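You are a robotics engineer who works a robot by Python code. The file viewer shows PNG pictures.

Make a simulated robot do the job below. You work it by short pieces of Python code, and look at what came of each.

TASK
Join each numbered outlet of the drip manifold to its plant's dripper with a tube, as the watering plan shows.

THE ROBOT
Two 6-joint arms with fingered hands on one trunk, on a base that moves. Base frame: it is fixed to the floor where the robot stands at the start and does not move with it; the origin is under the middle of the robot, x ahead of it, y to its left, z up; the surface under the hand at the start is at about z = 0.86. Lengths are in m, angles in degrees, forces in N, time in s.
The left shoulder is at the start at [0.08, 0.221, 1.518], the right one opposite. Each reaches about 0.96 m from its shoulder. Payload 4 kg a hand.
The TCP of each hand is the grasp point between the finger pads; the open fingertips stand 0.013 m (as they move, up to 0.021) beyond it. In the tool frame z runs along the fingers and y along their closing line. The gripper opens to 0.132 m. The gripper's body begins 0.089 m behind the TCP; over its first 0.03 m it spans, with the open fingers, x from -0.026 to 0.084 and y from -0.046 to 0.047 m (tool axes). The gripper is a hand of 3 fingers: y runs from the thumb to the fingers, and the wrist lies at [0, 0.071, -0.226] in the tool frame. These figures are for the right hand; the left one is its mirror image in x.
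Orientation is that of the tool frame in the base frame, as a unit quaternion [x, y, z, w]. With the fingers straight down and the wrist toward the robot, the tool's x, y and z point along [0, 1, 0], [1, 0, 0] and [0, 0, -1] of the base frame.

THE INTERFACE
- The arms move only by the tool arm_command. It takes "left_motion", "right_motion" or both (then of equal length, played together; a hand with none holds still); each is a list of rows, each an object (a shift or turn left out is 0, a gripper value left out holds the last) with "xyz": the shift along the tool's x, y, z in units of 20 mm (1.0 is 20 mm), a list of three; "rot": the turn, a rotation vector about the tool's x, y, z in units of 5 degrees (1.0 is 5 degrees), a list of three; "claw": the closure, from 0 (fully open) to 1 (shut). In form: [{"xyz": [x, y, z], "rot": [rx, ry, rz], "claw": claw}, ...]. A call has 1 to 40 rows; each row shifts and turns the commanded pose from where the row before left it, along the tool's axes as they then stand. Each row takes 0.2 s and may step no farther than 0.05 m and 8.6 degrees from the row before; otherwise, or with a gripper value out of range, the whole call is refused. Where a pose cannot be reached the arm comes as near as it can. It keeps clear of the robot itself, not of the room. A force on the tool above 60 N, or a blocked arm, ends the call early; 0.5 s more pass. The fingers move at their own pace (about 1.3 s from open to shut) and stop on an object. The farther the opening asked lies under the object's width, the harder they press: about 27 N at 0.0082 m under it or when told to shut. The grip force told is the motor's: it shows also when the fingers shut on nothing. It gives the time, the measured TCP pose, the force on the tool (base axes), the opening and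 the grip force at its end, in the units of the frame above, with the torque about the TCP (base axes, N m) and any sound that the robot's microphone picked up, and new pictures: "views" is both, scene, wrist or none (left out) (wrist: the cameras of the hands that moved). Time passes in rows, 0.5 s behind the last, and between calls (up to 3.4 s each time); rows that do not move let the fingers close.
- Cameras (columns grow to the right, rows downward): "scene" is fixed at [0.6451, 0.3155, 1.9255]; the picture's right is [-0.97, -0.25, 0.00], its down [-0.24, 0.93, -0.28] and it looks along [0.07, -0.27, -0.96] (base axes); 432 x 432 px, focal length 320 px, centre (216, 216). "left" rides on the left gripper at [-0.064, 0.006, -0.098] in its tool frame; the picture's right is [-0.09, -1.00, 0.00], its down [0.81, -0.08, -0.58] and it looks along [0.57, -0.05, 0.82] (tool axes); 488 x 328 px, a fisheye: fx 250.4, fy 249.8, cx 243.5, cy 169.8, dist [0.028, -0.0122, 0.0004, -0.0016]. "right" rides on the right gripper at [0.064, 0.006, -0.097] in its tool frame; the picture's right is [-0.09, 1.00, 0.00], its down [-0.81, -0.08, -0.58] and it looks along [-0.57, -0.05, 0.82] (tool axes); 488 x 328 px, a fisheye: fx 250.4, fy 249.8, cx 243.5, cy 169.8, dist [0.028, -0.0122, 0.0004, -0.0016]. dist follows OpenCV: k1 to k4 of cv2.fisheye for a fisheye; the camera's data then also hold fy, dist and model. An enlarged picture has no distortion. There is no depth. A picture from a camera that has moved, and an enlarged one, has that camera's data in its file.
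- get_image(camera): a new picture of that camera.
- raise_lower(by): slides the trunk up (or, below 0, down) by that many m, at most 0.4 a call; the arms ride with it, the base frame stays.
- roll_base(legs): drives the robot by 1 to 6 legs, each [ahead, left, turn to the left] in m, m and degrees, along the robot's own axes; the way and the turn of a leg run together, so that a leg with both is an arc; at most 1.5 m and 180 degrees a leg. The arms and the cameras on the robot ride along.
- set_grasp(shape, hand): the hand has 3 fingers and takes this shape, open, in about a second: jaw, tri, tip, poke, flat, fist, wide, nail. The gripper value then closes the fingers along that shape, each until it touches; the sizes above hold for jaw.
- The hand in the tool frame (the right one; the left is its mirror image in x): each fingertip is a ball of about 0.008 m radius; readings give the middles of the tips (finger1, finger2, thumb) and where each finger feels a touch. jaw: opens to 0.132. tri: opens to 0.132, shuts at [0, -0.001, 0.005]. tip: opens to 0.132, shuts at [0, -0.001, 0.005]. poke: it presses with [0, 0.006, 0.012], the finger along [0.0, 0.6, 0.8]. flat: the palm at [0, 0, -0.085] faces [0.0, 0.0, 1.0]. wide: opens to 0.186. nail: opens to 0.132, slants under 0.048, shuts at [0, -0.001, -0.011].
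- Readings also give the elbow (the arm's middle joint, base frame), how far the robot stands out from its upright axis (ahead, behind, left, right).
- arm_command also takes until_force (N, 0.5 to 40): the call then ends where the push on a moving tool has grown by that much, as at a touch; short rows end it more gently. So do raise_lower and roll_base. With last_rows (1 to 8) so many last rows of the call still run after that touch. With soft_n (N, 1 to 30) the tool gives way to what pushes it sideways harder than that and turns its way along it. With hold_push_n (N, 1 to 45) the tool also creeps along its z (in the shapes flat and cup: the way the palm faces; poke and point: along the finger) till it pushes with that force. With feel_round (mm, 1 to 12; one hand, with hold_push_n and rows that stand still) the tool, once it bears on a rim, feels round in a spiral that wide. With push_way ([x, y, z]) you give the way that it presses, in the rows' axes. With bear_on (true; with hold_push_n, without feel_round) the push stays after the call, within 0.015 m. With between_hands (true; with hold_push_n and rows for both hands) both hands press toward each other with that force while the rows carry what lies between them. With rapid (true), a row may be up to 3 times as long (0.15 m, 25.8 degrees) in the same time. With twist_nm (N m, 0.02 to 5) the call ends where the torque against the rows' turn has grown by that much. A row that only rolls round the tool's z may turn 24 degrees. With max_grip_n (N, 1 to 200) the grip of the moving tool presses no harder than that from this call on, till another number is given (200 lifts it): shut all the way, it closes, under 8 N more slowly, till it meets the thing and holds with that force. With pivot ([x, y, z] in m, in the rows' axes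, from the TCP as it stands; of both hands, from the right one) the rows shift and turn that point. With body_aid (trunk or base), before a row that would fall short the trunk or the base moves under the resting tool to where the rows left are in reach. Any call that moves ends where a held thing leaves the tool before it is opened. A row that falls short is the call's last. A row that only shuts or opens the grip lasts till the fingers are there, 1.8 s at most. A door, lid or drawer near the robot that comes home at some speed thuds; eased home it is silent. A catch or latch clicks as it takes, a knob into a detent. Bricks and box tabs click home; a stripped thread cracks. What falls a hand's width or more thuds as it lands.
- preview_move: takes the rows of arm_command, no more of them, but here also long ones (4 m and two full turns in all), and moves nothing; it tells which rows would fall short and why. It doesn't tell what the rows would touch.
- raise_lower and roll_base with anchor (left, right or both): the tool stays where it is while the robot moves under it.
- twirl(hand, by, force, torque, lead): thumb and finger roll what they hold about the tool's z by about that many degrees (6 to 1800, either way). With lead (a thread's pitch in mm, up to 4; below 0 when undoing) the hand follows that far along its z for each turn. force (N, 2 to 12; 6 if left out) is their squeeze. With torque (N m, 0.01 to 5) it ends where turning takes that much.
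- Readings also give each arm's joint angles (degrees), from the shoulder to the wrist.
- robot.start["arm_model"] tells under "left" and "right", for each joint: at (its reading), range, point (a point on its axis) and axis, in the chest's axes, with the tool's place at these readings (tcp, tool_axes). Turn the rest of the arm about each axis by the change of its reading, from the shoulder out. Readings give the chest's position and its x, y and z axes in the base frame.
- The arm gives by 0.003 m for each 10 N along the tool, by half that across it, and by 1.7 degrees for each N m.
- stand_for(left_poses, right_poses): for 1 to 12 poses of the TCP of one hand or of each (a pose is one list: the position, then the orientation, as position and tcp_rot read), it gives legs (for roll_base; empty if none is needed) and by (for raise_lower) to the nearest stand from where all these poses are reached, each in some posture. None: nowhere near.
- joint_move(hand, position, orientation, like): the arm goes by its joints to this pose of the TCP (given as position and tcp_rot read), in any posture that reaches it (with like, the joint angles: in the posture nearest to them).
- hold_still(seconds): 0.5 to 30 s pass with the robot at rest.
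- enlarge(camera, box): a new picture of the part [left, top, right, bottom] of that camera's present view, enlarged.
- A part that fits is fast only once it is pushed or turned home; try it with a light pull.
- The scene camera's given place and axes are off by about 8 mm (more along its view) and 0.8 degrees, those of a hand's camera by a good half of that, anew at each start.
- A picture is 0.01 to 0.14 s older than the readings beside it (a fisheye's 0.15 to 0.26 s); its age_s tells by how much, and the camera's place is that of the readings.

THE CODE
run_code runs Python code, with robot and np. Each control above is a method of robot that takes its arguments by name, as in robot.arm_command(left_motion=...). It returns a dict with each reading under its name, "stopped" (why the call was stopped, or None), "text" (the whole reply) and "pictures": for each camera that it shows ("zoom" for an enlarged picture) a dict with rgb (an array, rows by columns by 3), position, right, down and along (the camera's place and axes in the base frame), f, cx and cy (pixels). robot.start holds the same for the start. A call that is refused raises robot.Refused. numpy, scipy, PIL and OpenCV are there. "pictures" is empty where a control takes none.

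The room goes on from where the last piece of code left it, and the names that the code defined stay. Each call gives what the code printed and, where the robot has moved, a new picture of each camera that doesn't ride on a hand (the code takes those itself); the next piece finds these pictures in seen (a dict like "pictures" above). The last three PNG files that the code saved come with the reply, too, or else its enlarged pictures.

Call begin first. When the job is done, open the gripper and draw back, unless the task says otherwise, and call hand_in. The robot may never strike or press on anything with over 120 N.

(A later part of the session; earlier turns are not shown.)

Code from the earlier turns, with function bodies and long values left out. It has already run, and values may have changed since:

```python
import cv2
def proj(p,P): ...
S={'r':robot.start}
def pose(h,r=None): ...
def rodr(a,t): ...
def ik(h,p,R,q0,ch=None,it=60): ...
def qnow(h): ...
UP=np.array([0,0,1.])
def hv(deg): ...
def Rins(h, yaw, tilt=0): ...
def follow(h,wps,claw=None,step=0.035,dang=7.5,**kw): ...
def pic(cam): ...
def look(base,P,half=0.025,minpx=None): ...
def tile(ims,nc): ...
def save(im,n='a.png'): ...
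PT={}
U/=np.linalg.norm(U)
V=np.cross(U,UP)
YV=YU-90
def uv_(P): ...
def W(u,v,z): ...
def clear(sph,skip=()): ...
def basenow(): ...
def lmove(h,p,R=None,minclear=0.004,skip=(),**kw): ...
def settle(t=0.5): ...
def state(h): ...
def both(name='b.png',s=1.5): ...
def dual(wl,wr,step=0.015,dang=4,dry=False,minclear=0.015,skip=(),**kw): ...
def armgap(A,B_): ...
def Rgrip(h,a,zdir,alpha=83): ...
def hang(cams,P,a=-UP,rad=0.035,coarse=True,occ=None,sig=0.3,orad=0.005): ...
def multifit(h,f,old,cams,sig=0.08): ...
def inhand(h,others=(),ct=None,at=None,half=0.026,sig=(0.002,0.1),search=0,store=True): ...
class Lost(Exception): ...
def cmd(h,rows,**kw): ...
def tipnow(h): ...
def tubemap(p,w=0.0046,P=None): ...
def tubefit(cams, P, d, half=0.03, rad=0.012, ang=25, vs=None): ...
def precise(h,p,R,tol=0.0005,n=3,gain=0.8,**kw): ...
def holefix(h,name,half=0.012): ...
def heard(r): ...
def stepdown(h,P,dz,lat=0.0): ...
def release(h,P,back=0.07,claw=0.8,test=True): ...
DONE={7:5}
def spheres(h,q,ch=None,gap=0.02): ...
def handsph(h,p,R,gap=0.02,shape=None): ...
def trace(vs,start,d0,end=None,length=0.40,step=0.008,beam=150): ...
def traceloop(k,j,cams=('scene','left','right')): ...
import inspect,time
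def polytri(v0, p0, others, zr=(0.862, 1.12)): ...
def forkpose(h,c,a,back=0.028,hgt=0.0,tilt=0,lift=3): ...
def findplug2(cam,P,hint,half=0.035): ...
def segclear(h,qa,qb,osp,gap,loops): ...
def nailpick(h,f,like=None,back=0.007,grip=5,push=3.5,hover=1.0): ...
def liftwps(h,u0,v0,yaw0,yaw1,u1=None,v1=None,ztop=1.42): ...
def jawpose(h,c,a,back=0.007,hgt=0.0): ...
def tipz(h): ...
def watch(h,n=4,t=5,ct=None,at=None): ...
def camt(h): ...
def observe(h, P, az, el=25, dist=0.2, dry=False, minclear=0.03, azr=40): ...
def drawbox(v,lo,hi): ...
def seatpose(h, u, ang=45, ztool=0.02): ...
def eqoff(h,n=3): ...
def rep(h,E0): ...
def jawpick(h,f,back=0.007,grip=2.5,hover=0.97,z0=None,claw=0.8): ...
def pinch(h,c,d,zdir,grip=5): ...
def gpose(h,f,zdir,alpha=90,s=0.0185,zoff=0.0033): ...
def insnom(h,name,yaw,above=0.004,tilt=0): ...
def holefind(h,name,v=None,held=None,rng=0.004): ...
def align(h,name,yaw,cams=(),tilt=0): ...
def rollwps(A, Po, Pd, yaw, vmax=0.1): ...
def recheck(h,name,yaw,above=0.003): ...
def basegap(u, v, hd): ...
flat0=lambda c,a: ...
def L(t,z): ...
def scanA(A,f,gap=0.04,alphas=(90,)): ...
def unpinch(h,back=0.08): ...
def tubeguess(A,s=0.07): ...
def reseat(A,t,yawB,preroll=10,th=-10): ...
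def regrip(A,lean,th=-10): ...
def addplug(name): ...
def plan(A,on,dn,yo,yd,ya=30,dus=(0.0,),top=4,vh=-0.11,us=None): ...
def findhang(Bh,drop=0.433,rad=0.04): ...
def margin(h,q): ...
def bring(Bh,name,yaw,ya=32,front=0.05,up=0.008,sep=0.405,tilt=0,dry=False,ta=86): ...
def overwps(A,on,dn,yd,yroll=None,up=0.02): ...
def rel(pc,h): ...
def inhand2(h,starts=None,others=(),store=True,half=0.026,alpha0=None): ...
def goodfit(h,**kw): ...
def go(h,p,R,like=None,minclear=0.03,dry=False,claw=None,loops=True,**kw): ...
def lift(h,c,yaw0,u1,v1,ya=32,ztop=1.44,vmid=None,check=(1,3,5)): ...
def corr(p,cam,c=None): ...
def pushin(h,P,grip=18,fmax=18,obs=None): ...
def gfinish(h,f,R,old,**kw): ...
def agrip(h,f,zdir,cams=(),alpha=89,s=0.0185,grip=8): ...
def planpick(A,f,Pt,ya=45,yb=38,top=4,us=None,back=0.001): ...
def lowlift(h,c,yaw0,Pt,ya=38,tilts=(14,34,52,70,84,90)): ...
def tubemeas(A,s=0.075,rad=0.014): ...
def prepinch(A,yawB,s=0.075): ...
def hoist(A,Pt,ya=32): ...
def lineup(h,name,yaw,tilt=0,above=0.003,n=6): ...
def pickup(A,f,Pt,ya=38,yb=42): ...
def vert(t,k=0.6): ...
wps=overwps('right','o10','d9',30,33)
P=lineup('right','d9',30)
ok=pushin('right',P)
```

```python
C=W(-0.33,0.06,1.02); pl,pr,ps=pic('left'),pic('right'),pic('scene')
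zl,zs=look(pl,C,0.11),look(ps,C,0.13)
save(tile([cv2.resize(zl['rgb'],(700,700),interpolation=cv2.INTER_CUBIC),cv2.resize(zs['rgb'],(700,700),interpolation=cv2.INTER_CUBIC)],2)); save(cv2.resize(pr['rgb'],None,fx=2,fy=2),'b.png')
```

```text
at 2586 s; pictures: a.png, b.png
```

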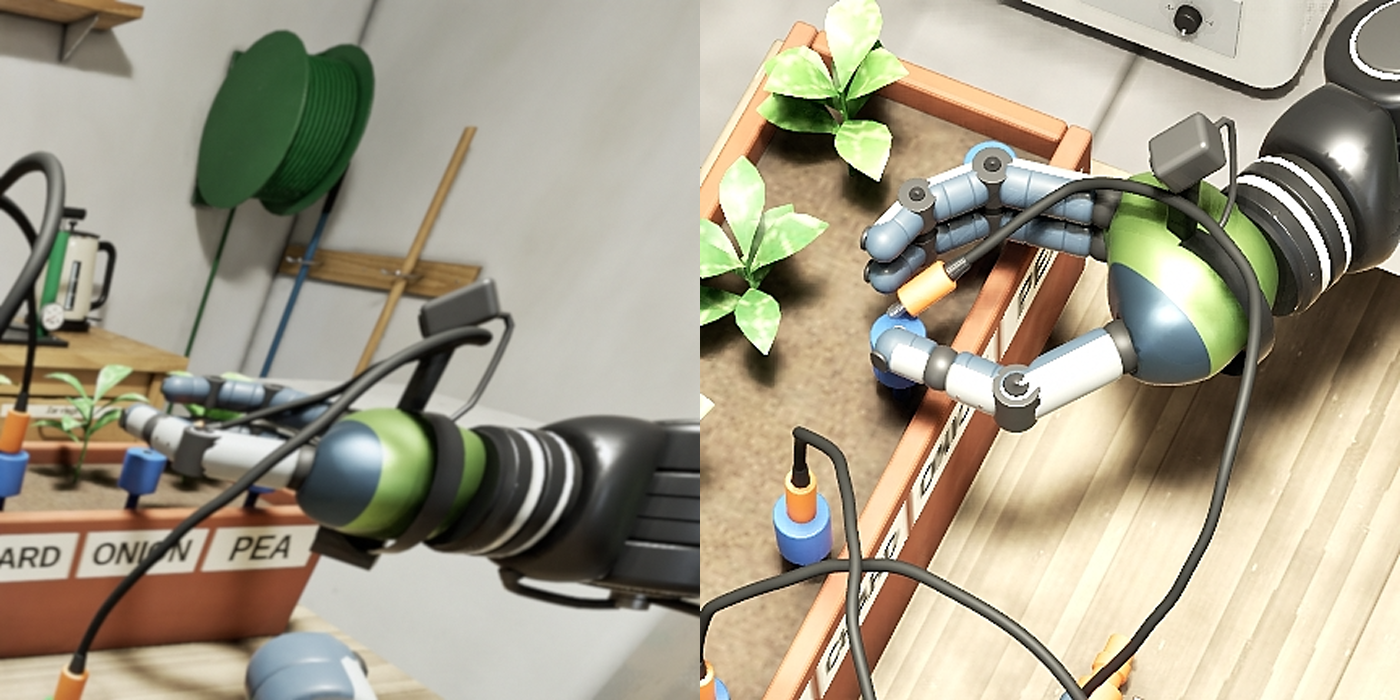

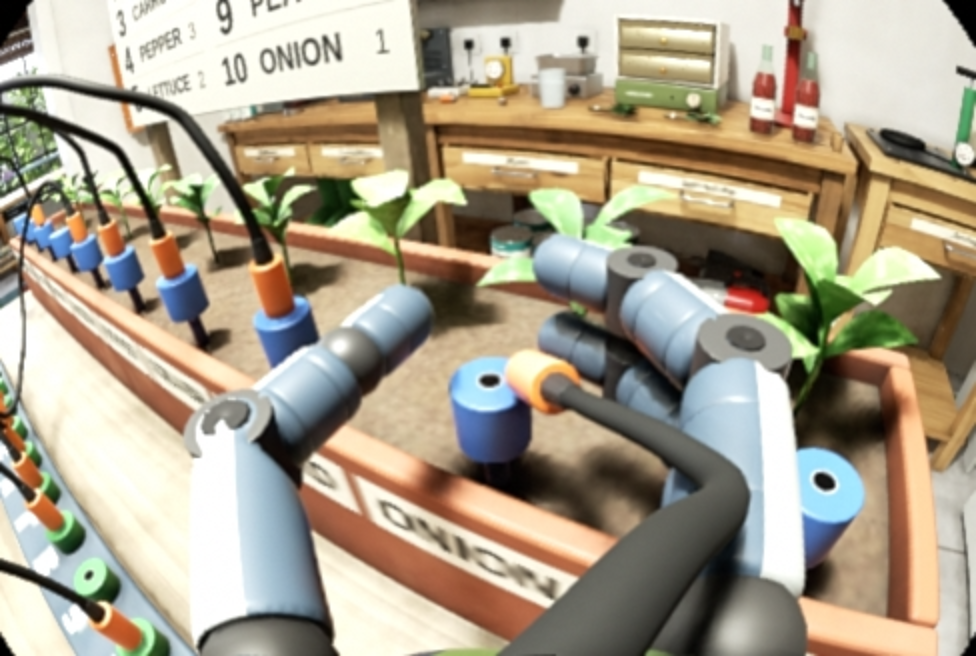

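```python
ks=zs['rgb'].shape[0]/700; kl=zl['rgb'].shape[0]/700
sp=[((x-700)*ks,y*ks) for x,y in [(1095,685),(1150,630),(1195,575),(1225,490),(1245,400),(1255,300),(1235,245),(1185,198)]]
Lp=polytri(zs,sp,[(zl,[(x*kl,y*kl) for x,y in [(75,660),(100,605),(150,555),(200,515),(250,475),(300,440),(350,395),(400,360),(450,340),(488,337)]])],zr=(0.92,1.15))
print(np.round(np.cumsum(np.r_[np.linalg.norm(Lp[0]-PT['o10']-UP*0.032),np.linalg.norm(np.diff(Lp,axis=0),axis=1)]),3))
print([(s[0],uv_(s[1]).round(3).tolist()) for s in spheres('right',qnow('right'),gap=0.027) if s[0] in('palm','cam','flange','wrist')])
```

```text
(243.77142857142854, 422.74285714285713) [-0.2215 -0.011   0.974 ] 0.3
(277.7142857142857, 388.79999999999995) [-0.2335 -0.028   1.014 ] 0.6
(305.48571428571427, 354.85714285714283) [-0.2487 -0.0387  1.041 ] 0.7
(324.0, 302.4) [-0.2736 -0.0383  1.065 ] 0.8
(336.3428571428571, 246.85714285714283) [-0.3046 -0.0319  1.078 ] 0.1
(342.5142857142857, 185.14285714285714) [-0.3454 -0.0184  1.08  ] 0.9
(330.1714285714286, 151.2) [-0.3663 -0.0013  1.078 ] 0.8
(299.3142857142857, 122.19428571428571) [-0.3823  0.0264  1.072 ] 0.4
[0.039 0.084 0.117 0.151 0.186 0.229 0.256 0.288]
[('palm', [-0.37, 0.017, 1.013]), ('palm', [-0.405, 0.037, 1.014]), ('palm', [-0.398, 0.021, 0.983]), ('cam', [-0.386, 0.04, 1.086]), ('flange', [-0.433, -0.008, 1.014]), ('wrist', [-0.505, -0.03, 1.026]), ('wrist', [-0.503, -0.037, 1.003])]
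at 2586 s; pictures: none, as the robot has not moved
```

```python
Pp=Lp[4]; dp=Lp[3]-Lp[5]; dp/=np.linalg.norm(dp); Rb=Rgrip('left',dp,hv(YV+5),90)
q,e=ik('left',Pp,Rb,[0,10,100,60,-40,-60]); print(np.round(q),e,armgap(spheres('left',q,gap=0.05),spheres('right',qnow('right'),gap=0.027)),clear(spheres('left',q,gap=0.05)))
q2,e=ik('left',Pp-Rb[:,2]*0.07,Rb,q); print(np.round(q2),e,uv_(Pp-Rb[:,2]*0.07),np.round([Rb[:,2]@U,Rb[:,2]@V,Rb[2,2]],2))
```

```text
[-27.   7. 108. -25. -73.  45.] 0.0 (0.038, 'tip', 'palm') (0.1136, 'thumb', 'manifold')
[-34.  -0. 117. -29. -77.  51.] 0.0 [-0.3228 -0.0995  1.0805] [ 0.26  0.97 -0.04]
at 2586 s; pictures: none, as the robot has not moved
```

```python
LOOPS=[([-0.35,-0.05,0.9],[0.26,0.14,1.19])]
go('left',Pp-Rb[:,2]*0.075,Rb,like=q2,claw=0.6); settle(0.7)
t=tubefit(['left','scene'],Pp,dp,rad=0.008,ang=15); save(tile(t['ims']+[cv2.resize(pic('left')['rgb'],(726,488))[:,119:607]],3))
```

```text
left [ 38  -6 103  90 -94   7] -> [-35  -1 118 -30 -78  51] 4 vias, clear>= 0.03 range [-0.32 -0.14  0.95] [-0.08 -0.1   1.1 ]
tube [-0.3026 -0.025   1.0784] [ 0.97 -0.08 -0.23] 0.88
at 2596 s; pictures: scene, a.png
```

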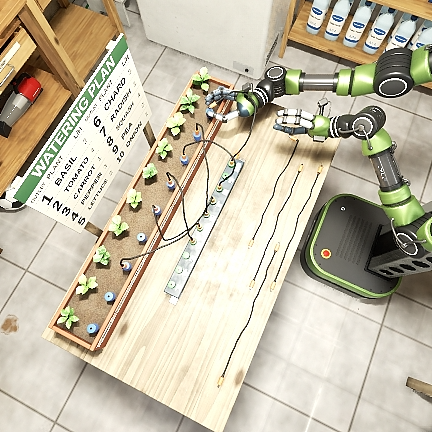

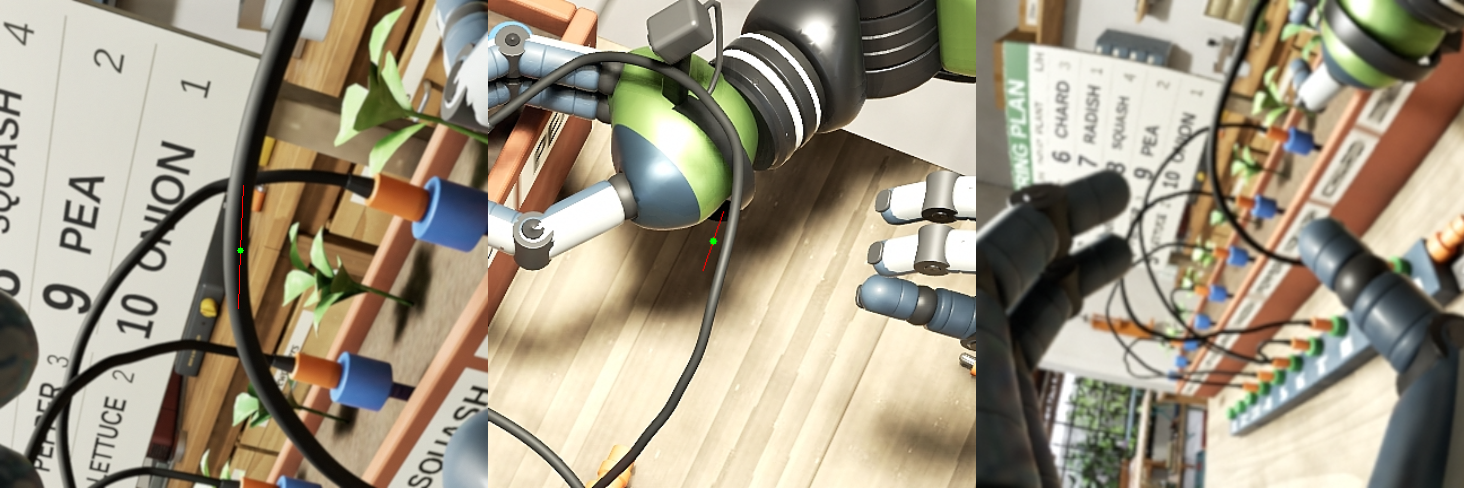

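```python
import time, inspect
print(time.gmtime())
print(state())
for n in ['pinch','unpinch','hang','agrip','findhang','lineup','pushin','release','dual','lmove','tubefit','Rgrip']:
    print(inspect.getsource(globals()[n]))
print(Pp, uv_(Pp), dp)
```

```text
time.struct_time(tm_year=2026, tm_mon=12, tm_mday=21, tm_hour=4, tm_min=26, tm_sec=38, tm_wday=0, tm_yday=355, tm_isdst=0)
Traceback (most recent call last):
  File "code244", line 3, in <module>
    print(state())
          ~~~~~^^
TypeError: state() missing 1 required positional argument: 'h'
at 2596 s; pictures: none, as the robot has not moved
```

```python
for h in ['left','right']: print(state(h))
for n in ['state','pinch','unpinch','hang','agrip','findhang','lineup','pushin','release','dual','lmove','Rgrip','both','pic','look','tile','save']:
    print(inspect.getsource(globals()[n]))
print(Pp, uv_(Pp), dp)
```

```text
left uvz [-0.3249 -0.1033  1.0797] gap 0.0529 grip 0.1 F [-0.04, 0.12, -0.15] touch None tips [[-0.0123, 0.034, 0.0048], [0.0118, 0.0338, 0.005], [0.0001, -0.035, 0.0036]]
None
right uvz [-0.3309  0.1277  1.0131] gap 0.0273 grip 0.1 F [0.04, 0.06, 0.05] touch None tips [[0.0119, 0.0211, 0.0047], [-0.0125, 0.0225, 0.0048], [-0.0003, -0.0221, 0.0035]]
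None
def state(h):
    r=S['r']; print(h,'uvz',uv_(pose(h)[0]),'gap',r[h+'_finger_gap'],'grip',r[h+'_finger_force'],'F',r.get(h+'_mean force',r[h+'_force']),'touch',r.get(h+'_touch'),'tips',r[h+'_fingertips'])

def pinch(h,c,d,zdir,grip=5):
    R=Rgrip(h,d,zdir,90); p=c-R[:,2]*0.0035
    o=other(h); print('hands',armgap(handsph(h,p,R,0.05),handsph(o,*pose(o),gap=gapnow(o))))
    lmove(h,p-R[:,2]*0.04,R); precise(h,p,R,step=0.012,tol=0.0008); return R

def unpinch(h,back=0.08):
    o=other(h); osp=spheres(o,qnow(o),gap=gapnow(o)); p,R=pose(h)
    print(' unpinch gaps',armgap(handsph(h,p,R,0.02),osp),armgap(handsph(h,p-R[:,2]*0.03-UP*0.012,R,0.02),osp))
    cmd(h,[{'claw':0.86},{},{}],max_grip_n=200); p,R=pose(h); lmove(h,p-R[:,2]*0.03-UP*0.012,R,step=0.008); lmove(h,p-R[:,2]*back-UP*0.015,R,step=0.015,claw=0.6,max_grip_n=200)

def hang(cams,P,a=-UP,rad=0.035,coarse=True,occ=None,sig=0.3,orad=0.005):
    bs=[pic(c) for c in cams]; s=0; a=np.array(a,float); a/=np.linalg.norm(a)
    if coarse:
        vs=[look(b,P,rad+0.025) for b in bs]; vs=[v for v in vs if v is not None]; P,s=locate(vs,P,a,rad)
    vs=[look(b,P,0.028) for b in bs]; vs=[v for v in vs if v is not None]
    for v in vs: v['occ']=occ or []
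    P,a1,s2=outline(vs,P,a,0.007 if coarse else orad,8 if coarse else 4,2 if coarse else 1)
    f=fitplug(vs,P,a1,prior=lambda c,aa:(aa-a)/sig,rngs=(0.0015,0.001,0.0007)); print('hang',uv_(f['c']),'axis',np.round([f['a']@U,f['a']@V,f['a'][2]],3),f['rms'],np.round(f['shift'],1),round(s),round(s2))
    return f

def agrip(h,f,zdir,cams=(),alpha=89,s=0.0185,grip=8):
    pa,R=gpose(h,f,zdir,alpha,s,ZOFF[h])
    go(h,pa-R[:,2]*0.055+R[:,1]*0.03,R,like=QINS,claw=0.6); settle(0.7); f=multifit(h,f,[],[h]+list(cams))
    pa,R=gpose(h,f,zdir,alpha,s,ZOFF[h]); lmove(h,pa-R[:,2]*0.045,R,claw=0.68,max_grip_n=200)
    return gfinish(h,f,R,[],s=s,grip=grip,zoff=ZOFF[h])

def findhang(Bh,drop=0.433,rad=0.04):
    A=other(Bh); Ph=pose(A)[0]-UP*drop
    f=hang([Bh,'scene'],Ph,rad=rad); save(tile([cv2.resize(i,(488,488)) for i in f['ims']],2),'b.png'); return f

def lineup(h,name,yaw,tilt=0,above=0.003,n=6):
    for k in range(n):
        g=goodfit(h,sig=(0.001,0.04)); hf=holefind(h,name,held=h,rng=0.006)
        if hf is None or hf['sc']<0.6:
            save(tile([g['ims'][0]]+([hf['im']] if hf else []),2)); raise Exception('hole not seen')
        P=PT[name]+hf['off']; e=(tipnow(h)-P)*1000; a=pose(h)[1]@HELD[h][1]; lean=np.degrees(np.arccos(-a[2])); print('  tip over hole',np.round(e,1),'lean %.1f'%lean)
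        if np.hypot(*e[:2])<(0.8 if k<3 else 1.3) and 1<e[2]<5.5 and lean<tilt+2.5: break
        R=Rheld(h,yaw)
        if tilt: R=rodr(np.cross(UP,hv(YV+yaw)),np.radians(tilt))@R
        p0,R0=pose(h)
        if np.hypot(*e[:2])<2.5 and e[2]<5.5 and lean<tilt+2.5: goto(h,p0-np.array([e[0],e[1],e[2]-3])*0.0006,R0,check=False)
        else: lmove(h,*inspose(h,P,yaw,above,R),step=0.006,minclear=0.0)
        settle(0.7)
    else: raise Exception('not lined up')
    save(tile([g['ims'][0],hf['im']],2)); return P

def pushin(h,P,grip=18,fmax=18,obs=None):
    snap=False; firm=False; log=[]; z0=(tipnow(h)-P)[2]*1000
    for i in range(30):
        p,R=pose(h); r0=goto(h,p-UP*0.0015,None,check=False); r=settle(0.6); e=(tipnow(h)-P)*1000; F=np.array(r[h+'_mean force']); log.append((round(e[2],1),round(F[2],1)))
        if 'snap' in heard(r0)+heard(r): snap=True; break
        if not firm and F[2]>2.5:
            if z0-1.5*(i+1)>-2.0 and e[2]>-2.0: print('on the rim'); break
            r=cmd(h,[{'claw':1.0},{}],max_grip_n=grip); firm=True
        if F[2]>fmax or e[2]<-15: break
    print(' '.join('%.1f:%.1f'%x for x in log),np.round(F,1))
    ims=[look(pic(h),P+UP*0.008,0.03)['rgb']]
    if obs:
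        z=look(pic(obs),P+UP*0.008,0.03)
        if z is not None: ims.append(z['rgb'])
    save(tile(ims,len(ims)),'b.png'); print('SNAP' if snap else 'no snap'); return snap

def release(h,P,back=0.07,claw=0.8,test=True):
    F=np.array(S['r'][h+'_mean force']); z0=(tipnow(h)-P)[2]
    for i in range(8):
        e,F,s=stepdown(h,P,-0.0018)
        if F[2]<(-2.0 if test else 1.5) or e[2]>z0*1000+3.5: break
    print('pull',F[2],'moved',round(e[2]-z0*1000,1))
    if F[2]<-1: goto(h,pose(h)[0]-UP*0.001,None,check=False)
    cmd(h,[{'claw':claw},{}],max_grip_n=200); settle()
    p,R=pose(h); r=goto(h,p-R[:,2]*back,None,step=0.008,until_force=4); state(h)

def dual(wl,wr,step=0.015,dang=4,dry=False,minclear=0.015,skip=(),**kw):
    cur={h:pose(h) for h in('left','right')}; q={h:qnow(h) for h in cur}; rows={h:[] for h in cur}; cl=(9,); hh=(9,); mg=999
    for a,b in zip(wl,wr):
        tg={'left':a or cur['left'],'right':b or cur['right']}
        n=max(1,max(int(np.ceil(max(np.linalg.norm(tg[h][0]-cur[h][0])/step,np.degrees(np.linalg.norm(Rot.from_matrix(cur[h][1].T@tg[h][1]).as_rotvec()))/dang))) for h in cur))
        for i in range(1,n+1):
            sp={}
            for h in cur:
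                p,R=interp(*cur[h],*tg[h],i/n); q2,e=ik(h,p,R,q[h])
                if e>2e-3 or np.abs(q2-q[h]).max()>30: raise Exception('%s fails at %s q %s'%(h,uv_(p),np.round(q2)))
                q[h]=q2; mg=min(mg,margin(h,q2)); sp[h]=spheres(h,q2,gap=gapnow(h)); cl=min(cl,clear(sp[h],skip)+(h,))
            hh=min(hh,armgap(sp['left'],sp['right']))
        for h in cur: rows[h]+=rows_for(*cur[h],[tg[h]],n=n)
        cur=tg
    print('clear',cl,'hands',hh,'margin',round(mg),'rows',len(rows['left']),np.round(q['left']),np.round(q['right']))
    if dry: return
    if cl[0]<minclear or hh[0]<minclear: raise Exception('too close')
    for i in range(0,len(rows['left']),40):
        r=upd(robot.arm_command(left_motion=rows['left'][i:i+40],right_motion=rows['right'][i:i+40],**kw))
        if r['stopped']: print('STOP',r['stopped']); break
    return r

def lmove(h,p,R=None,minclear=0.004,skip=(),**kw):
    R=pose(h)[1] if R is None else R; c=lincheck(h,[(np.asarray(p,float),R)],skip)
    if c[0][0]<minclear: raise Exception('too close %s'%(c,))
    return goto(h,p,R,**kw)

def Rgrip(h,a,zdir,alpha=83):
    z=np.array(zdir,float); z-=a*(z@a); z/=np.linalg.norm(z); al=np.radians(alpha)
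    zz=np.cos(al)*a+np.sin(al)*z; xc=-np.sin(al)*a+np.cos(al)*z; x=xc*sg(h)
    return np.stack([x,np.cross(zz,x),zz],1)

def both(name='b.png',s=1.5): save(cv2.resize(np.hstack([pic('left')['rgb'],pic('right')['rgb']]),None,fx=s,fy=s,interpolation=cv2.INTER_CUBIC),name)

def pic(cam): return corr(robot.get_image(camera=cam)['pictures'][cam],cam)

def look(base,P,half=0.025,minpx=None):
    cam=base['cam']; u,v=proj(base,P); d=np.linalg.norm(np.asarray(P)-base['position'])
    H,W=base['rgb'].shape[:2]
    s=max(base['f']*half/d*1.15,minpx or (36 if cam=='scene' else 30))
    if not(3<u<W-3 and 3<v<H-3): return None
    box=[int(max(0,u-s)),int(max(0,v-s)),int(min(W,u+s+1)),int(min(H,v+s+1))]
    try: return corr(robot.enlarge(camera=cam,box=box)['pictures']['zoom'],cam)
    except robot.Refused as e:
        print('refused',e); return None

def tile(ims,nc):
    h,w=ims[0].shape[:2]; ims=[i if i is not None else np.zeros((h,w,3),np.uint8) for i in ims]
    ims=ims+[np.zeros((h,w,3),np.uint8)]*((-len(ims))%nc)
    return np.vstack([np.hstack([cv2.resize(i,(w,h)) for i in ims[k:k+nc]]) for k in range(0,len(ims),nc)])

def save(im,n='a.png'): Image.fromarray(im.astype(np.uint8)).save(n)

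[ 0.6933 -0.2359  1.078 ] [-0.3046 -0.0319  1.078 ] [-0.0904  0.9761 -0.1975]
at 2596 s; pictures: none, as the robot has not moved
```

```python
both('a.png')
b=pic('scene'); z=look(b,W(-0.3,0.04,1.05),0.2); save(z['rgb'],'b.png')
bl=pic('left'); z=look(bl,Pp,0.04); im=z['rgb'].copy()
for s in [-0.02,0,0.02]:
    x,y=proj(z,Pp+dp*s); cv2.circle(im,(int(x),int(y)),4,(255,0,0),-1)
save(im,'c.png')
```

```text
at 2596 s; pictures: a.png, b.png, c.png
```

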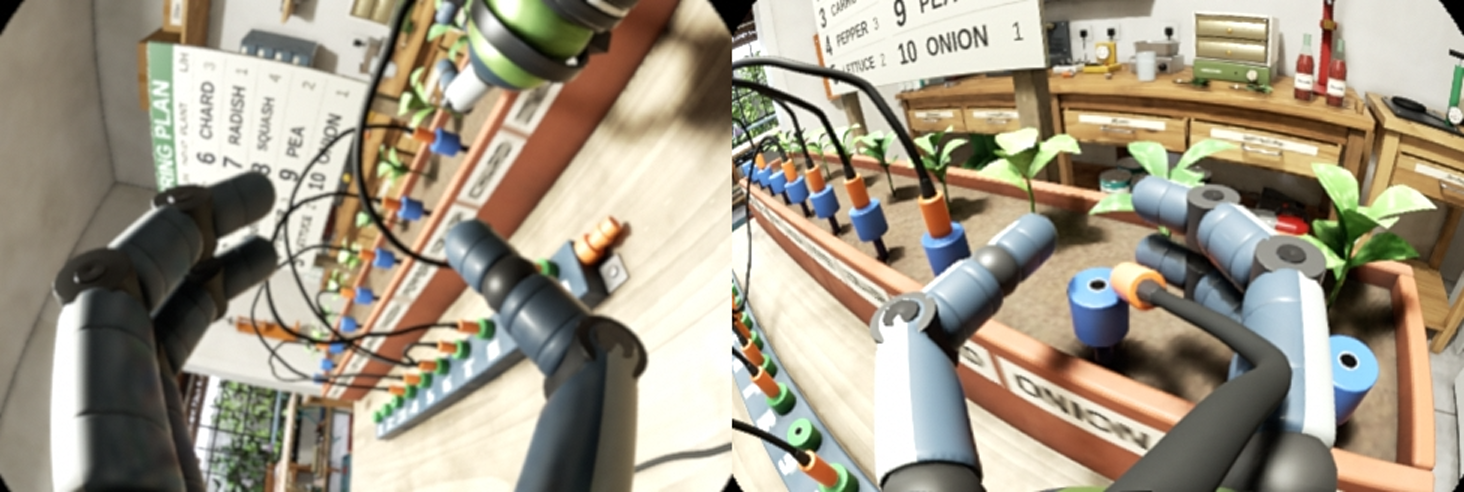

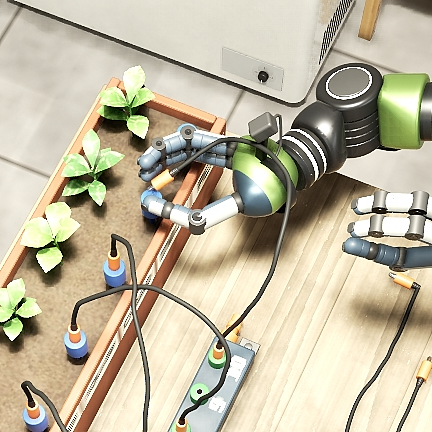

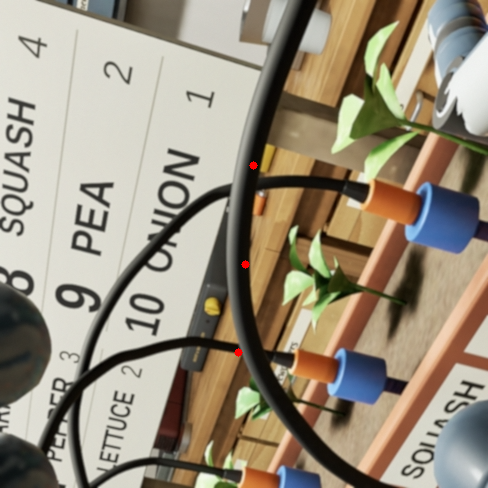

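```python
Rb=pinch('left',Pp,dp,hv(YV+5)); state('left'); both('a.png')
```

```text
hands (0.043, 'tip', 'palm')
left uvz [-0.306  -0.0357  1.0781] gap 0.0529 grip 0.0 F [0.08, 0.04, -0.13] touch None tips [[-0.0123, 0.034, 0.0048], [0.0118, 0.0338, 0.005], [0.0001, -0.035, 0.0036]]
at 2604 s; pictures: scene, a.png
```

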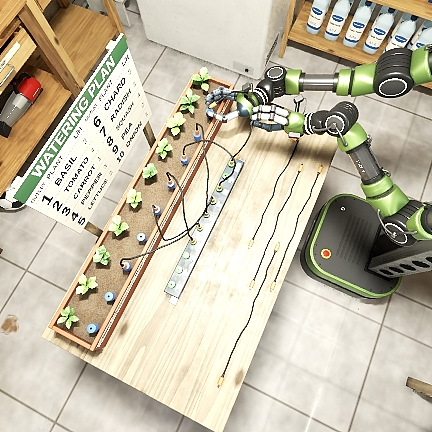

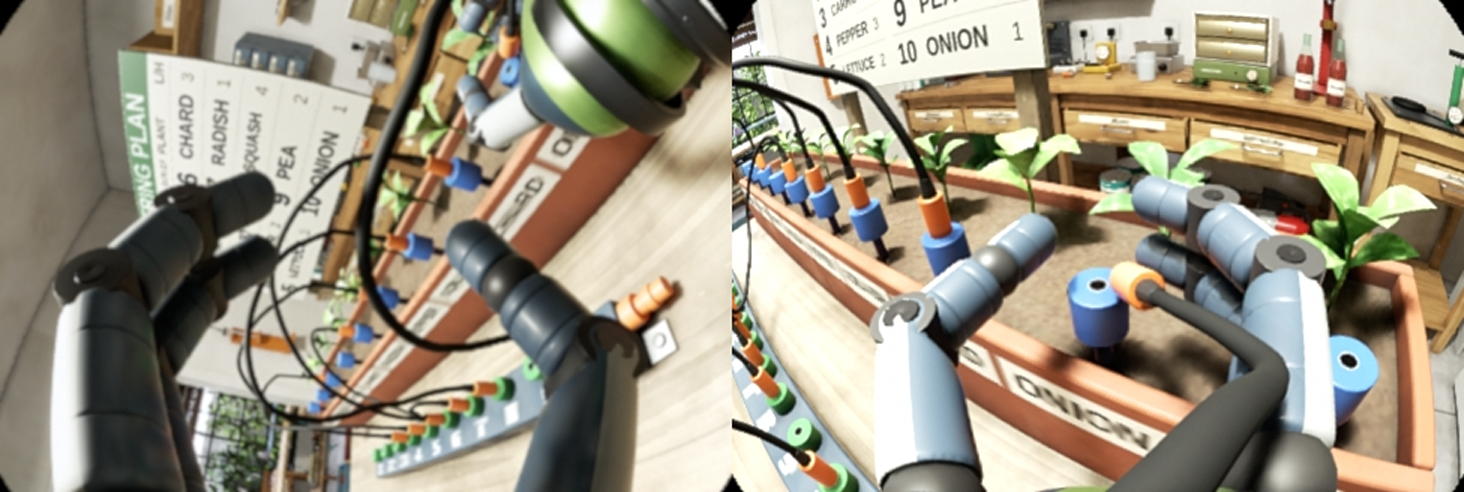

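```python
bl=pic('left'); z=look(bl,Pp,0.04); im=z['rgb'].copy()
for s in [-0.02,0,0.02]:
    x,y=proj(z,Pp+dp*s); cv2.circle(im,(int(x),int(y)),4,(255,0,0),-1)
b=pic('scene'); z2=look(b,Pp,0.06); im2=z2['rgb'].copy()
for s in [-0.02,0,0.02]:
    x,y=proj(z2,Pp+dp*s); cv2.circle(im2,(int(x),int(y)),3,(255,0,0),-1)
save(tile([im,im2],2),'a.png')
```

```text
at 2604 s; pictures: a.png
```

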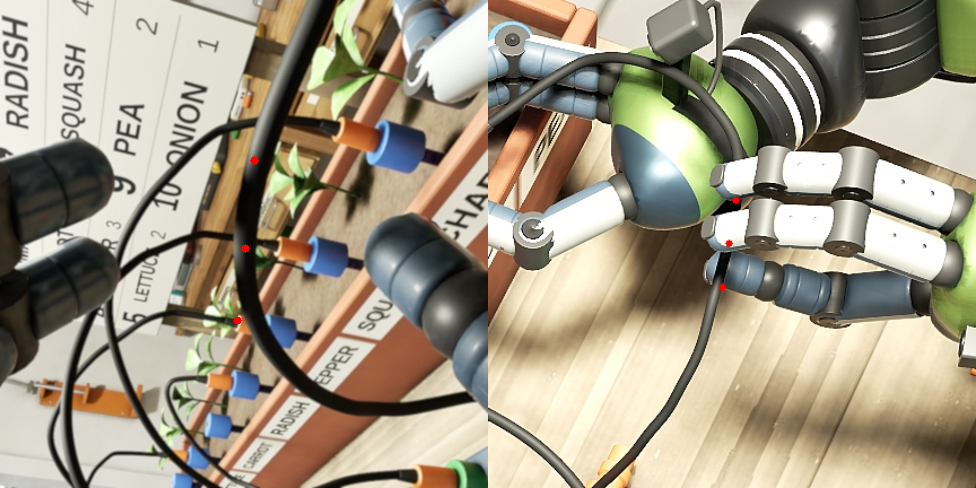

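```python
Bh='left'
cmd(Bh,[{'claw':c} for c in (0.7,0.8,0.86,0.9)],max_grip_n=3.5); cmd(Bh,[{'claw':1.0},{}],max_grip_n=3.5); settle()
tp=np.array(S['r'][Bh+'_fingertips']); sp=(tp[0,1]+tp[1,1])/2-tp[2,1]; print(' pinch spread',round(sp*1000,1)); state(Bh)
both('a.png')
```

```text
pinch spread 16.8
left uvz [-0.3061 -0.0358  1.0781] gap 0.0 grip 3.5 F [0.05, -0.15, -0.36] touch None tips [[-0.0124, 0.0075, 0.0074], [0.0121, 0.0068, 0.0058], [-0.0001, -0.0096, 0.0059]]
at 2610 s; pictures: scene, a.png
```

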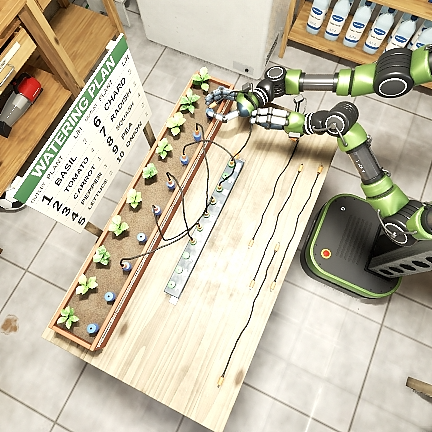

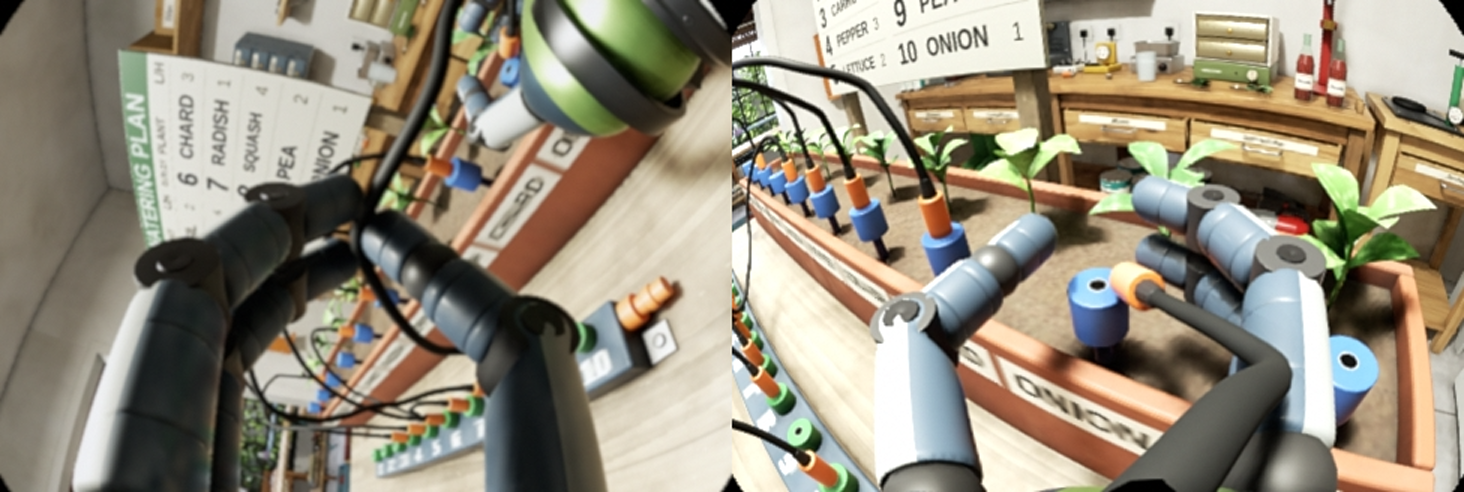

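```python
p,R=pose('right')
w=[(p+UP*0.015-R[:,2]*0.01,R),(p+UP*0.02-R[:,2]*0.045-U*0.005,R)]
dual([None]*2,w,step=0.006,minclear=0.004)
settle(0.7); state('left'); both('a.png')
z=look(pic('scene'),W(-0.33,0.04,1.05),0.15); save(z['rgb'],'b.png')
```

```text
clear (0.0062, 'tip', 'd9', 'right') hands (0.047, 'thumb', 'palm') margin 32 rows 11 [-27.   6. 109. -24. -73.  45.] [ -8.  28.  57.  92. -62.  -6.]
left uvz [-0.3062 -0.0358  1.0781] gap 0.0 grip 3.3 F [-0.12, 0.22, 0.32] touch None tips [[-0.0116, 0.0082, 0.0055], [0.0121, 0.0068, 0.0058], [-0.0001, -0.0096, 0.0059]]
at 2613 s; pictures: scene, a.png, b.png
```

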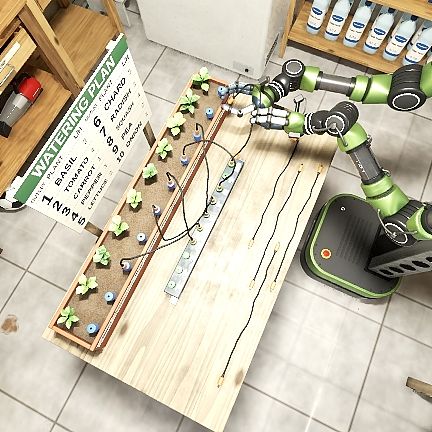

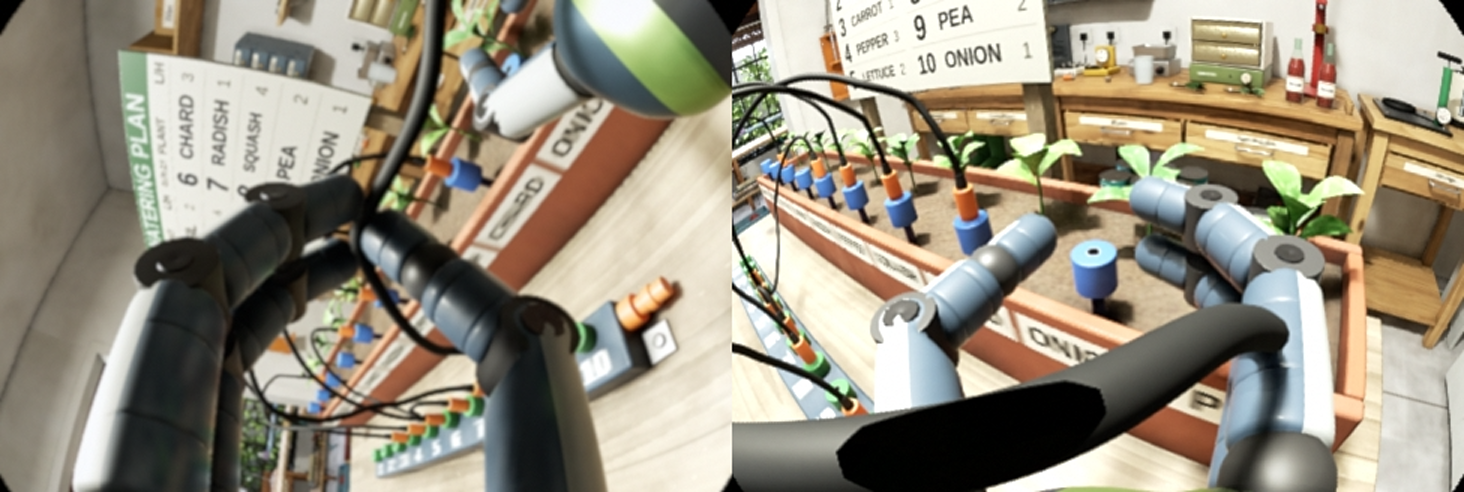

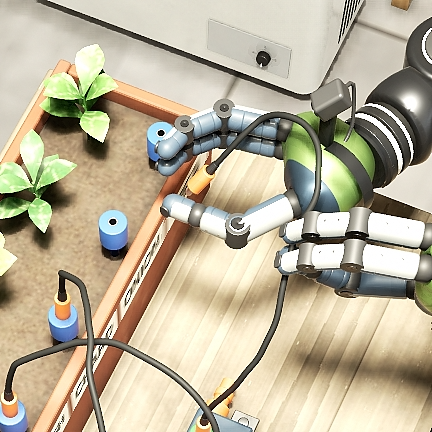

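```python
cmd('right',[{'claw':0.7},{'claw':0.6},{}],max_grip_n=200)
p,R=pose('right')
w=[(p-UP*0.01-R[:,2]*0.05-U*0.012,R)]
dual([None],w,step=0.006,minclear=0.004)
settle(0.7); state('left'); both('a.png')
z=look(pic('scene'),W(-0.36,0.0,1.05),0.15); save(z['rgb'],'b.png')
```

```text
clear (0.0201, 'fing', 'd10', 'right') hands (0.047, 'thumb', 'palm') margin 38 rows 10 [-27.   6. 109. -24. -73.  45.] [ -4.  19.  70.  90. -66.  -2.]
left uvz [-0.3063 -0.0358  1.0782] gap 0.0 grip 3.4 F [-0.1, 0.02, 0.19] touch None tips [[-0.0116, 0.0082, 0.0055], [0.0121, 0.0068, 0.0058], [-0.0001, -0.0096, 0.0059]]
at 2619 s; pictures: scene, a.png, b.png
```

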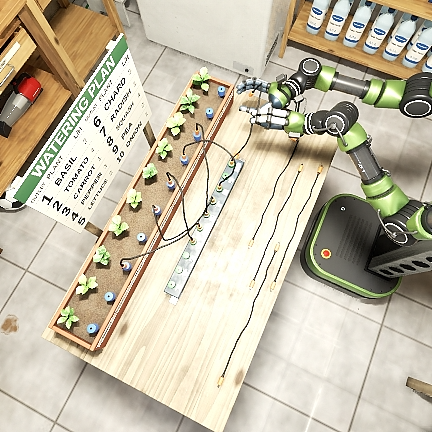

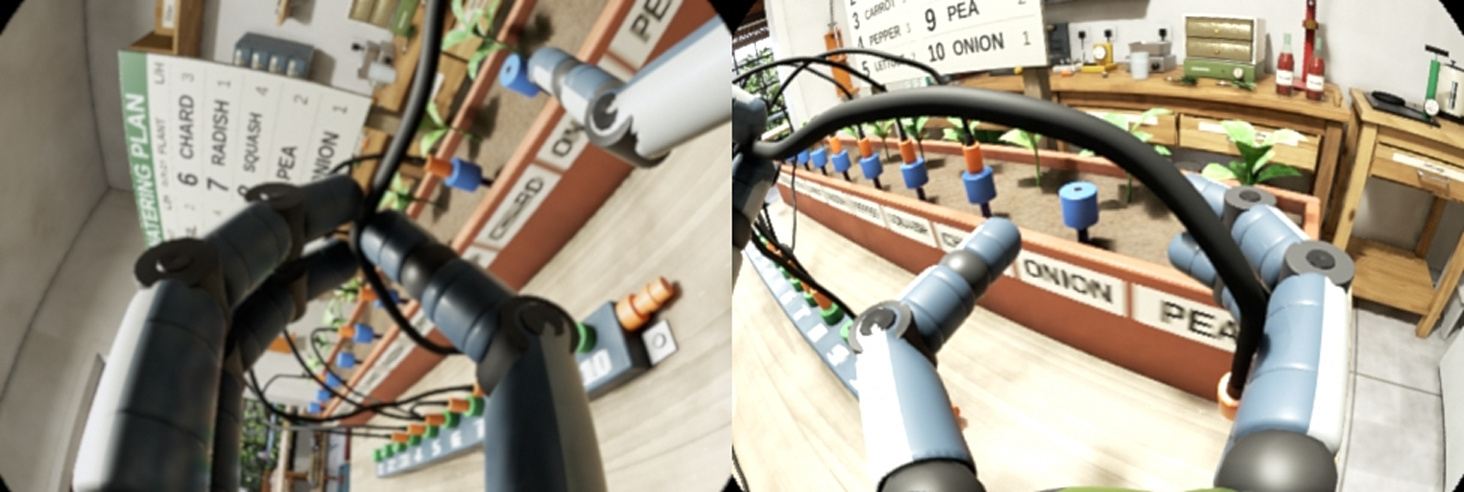

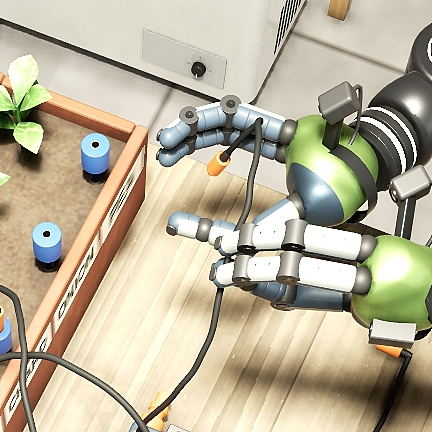

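```python
p,R=pose('right')
w=[(p-UP*0.01+R[:,1]*0.022-R[:,2]*0.02,R),(p-UP*0.025+R[:,1]*0.03-R[:,2]*0.11,R)]
dual([None]*2,w,step=0.007,minclear=0.004)
settle(2.0); state('left'); state('right'); both('a.png')
z=look(pic('scene'),W(-0.38,-0.02,1.03),0.15); save(z['rgb'],'b.png')
```

```text
clear (0.0458, 'tip', 'd10', 'right') hands (0.052, 'cam', 'palm') margin 38 rows 19 [-27.   6. 109. -24. -73.  45.] [  6.   6.  83.  89. -76.  -2.]
left uvz [-0.3057 -0.0352  1.0793] gap 0.0 grip 3.0 F [-0.31, -0.23, -0.11] touch None tips [[-0.0116, 0.0082, 0.0055], [0.0121, 0.0068, 0.0058], [-0.0001, -0.0076, 0.0061]]
right uvz [-0.4762 -0.0384  0.9971] gap 0.0529 grip 0.1 F [0.14, 0.4, 0.04] touch None tips [[0.0123, 0.035, 0.0055], [-0.0116, 0.0347, 0.0055], [0.0004, -0.0366, 0.0038]]
at 2625 s; pictures: scene, a.png, b.png
```

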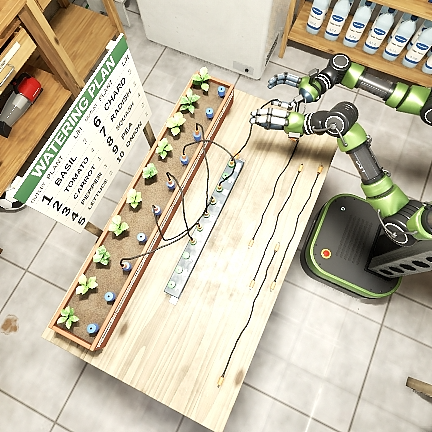

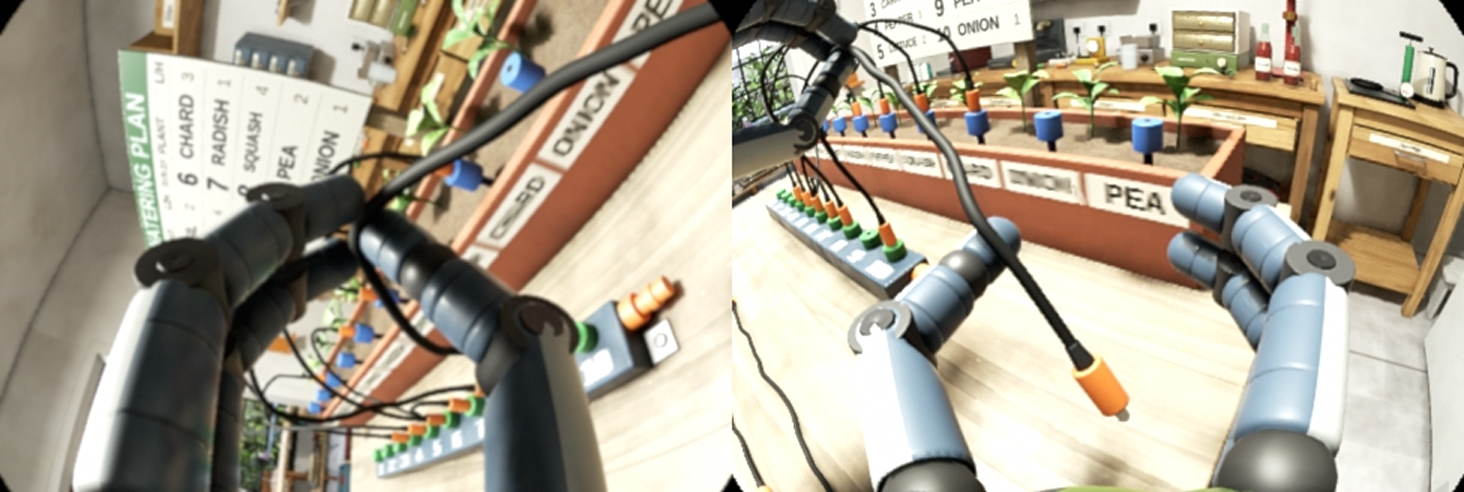

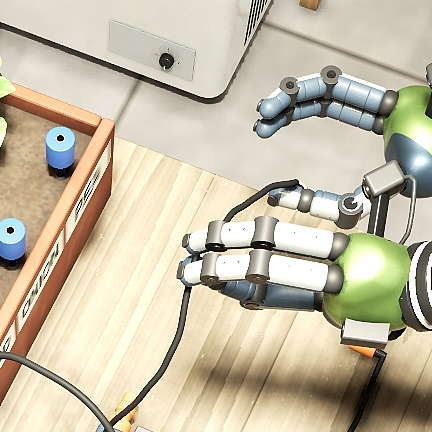

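```python
p,R=pose('right')
w=[(p-UP*0.02-R[:,1]*0.02-R[:,2]*0.005,R),(p-UP*0.03-R[:,1]*0.03-R[:,2]*0.045,R)]
dual([None]*2,w,step=0.005,minclear=0.004)
settle(2.0); state('left'); state('right'); both('a.png')
z=look(pic('scene'),W(-0.38,-0.02,1.03),0.15); save(z['rgb'],'b.png')
```

```text
clear (0.058, 'palm', 'table', 'right') hands (0.09, 'cam', 'thumb') margin 38 rows 15 [-27.   6. 109. -24. -73.  45.] [  6.  -2.  87.  90. -76.  -5.]
left uvz [-0.3058 -0.0351  1.0791] gap 0.0 grip 4.1 F [-0.11, -0.17, 0.3] touch None tips [[-0.0116, 0.0082, 0.0055], [0.0121, 0.0068, 0.0058], [-0.0001, -0.0076, 0.0061]]
right uvz [-0.4724 -0.0905  0.9668] gap 0.0529 grip 0.0 F [-0.16, 0.0, 0.15] touch None tips [[0.0123, 0.035, 0.0055], [-0.0116, 0.0347, 0.0055], [0.0004, -0.0366, 0.0038]]
at 2631 s; pictures: scene, a.png, b.png
```

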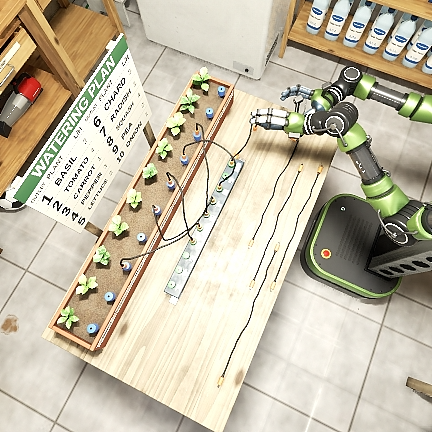

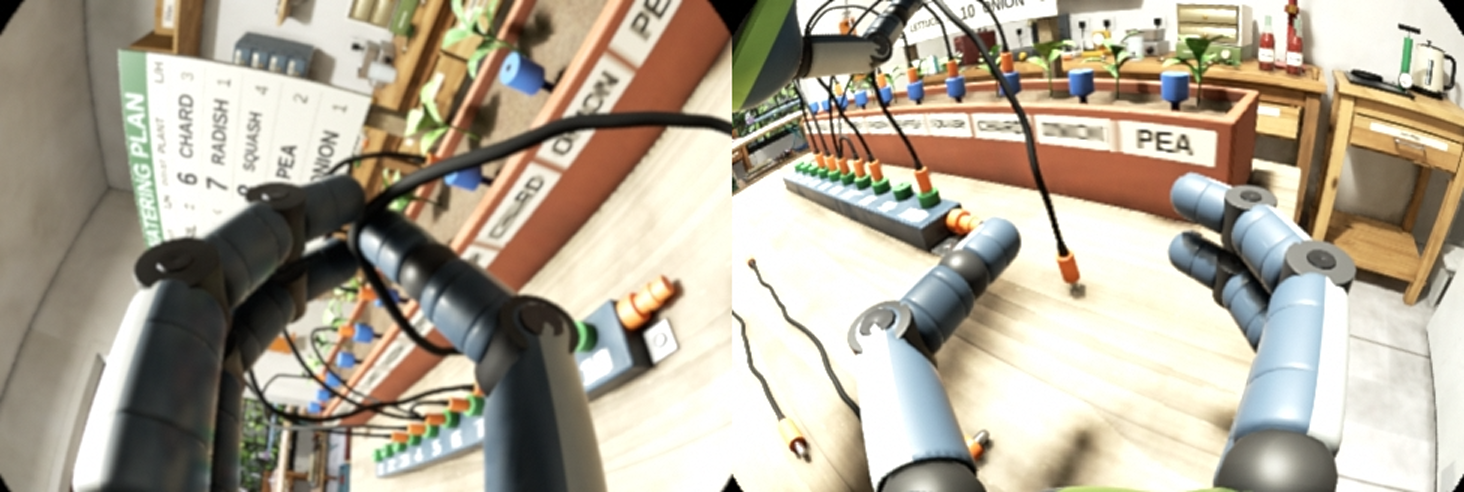

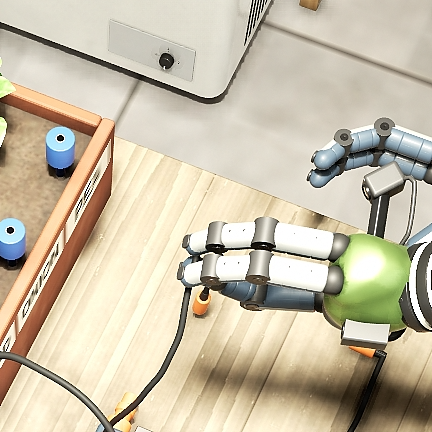

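```python
f=hang(['right','scene'],W(-0.385,0.0,0.90),rad=0.05); save(tile([cv2.resize(i,(488,488)) for i in f['ims']],2),'b.png')
print(basenow(), qnow('left'), qnow('right'))
```

```text
hang [-0.399  -0.0147  0.8802] axis [-0.094  0.104 -0.99 ] [(77, 32, 0.08), (76, 16, 0.3)] [ 0.7 -0.3] 62 361
(np.float64(-0.3880425546249943), np.float64(-0.6925680654656488), -0.10840000000000005, -10.2) [-27.1   5.9 110.1 -24.5 -73.3  45. ] [  6.1  -2.1  87.7  90.2 -76.1  -5.3]
at 2631 s; pictures: b.png
```

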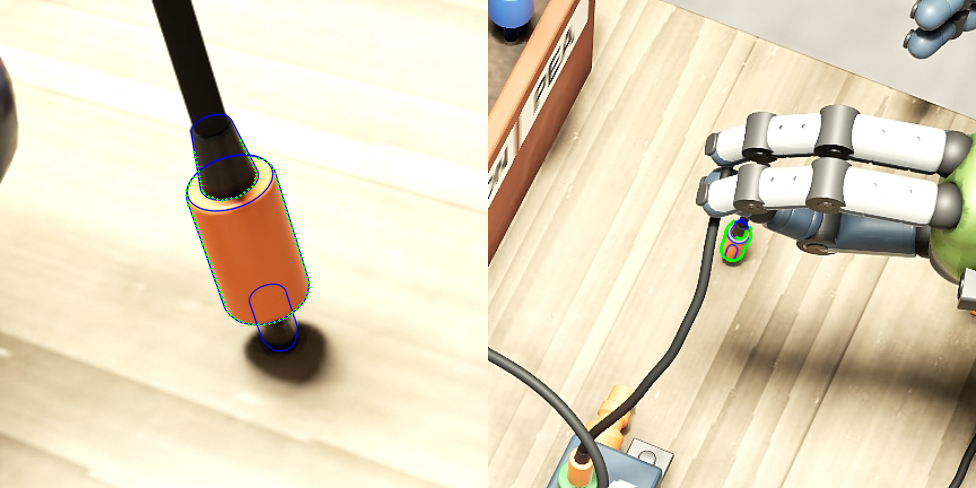

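```python
p,R=pose('left'); z=R[:,2]
R2=rodr(z,np.radians(-40))@R
print('cam dir before/after',-R[:,0],-R2[:,0])
assert (-R2[:,0])[2]>(-R[:,0])[2]
r=lmove('left',W(-0.282,-0.035,1.105),R2,step=0.004,dang=3); settle(2.0); state('left'); both('a.png')
z=look(pic('scene'),W(-0.33,-0.02,1.03),0.15); save(z['rgb'],'b.png')
```

```text
cam dir before/after [ 0.0825 -0.9764  0.1996] [ 0.0772 -0.6181  0.7823]
left uvz [-0.2821 -0.0349  1.1048] gap 0.0 grip 3.8 F [0.24, 0.2, -0.31] touch None tips [[-0.0116, 0.0082, 0.0055], [0.0121, 0.0068, 0.0058], [-0.0001, -0.0076, 0.0061]]
at 2636 s; pictures: scene, a.png, b.png
```

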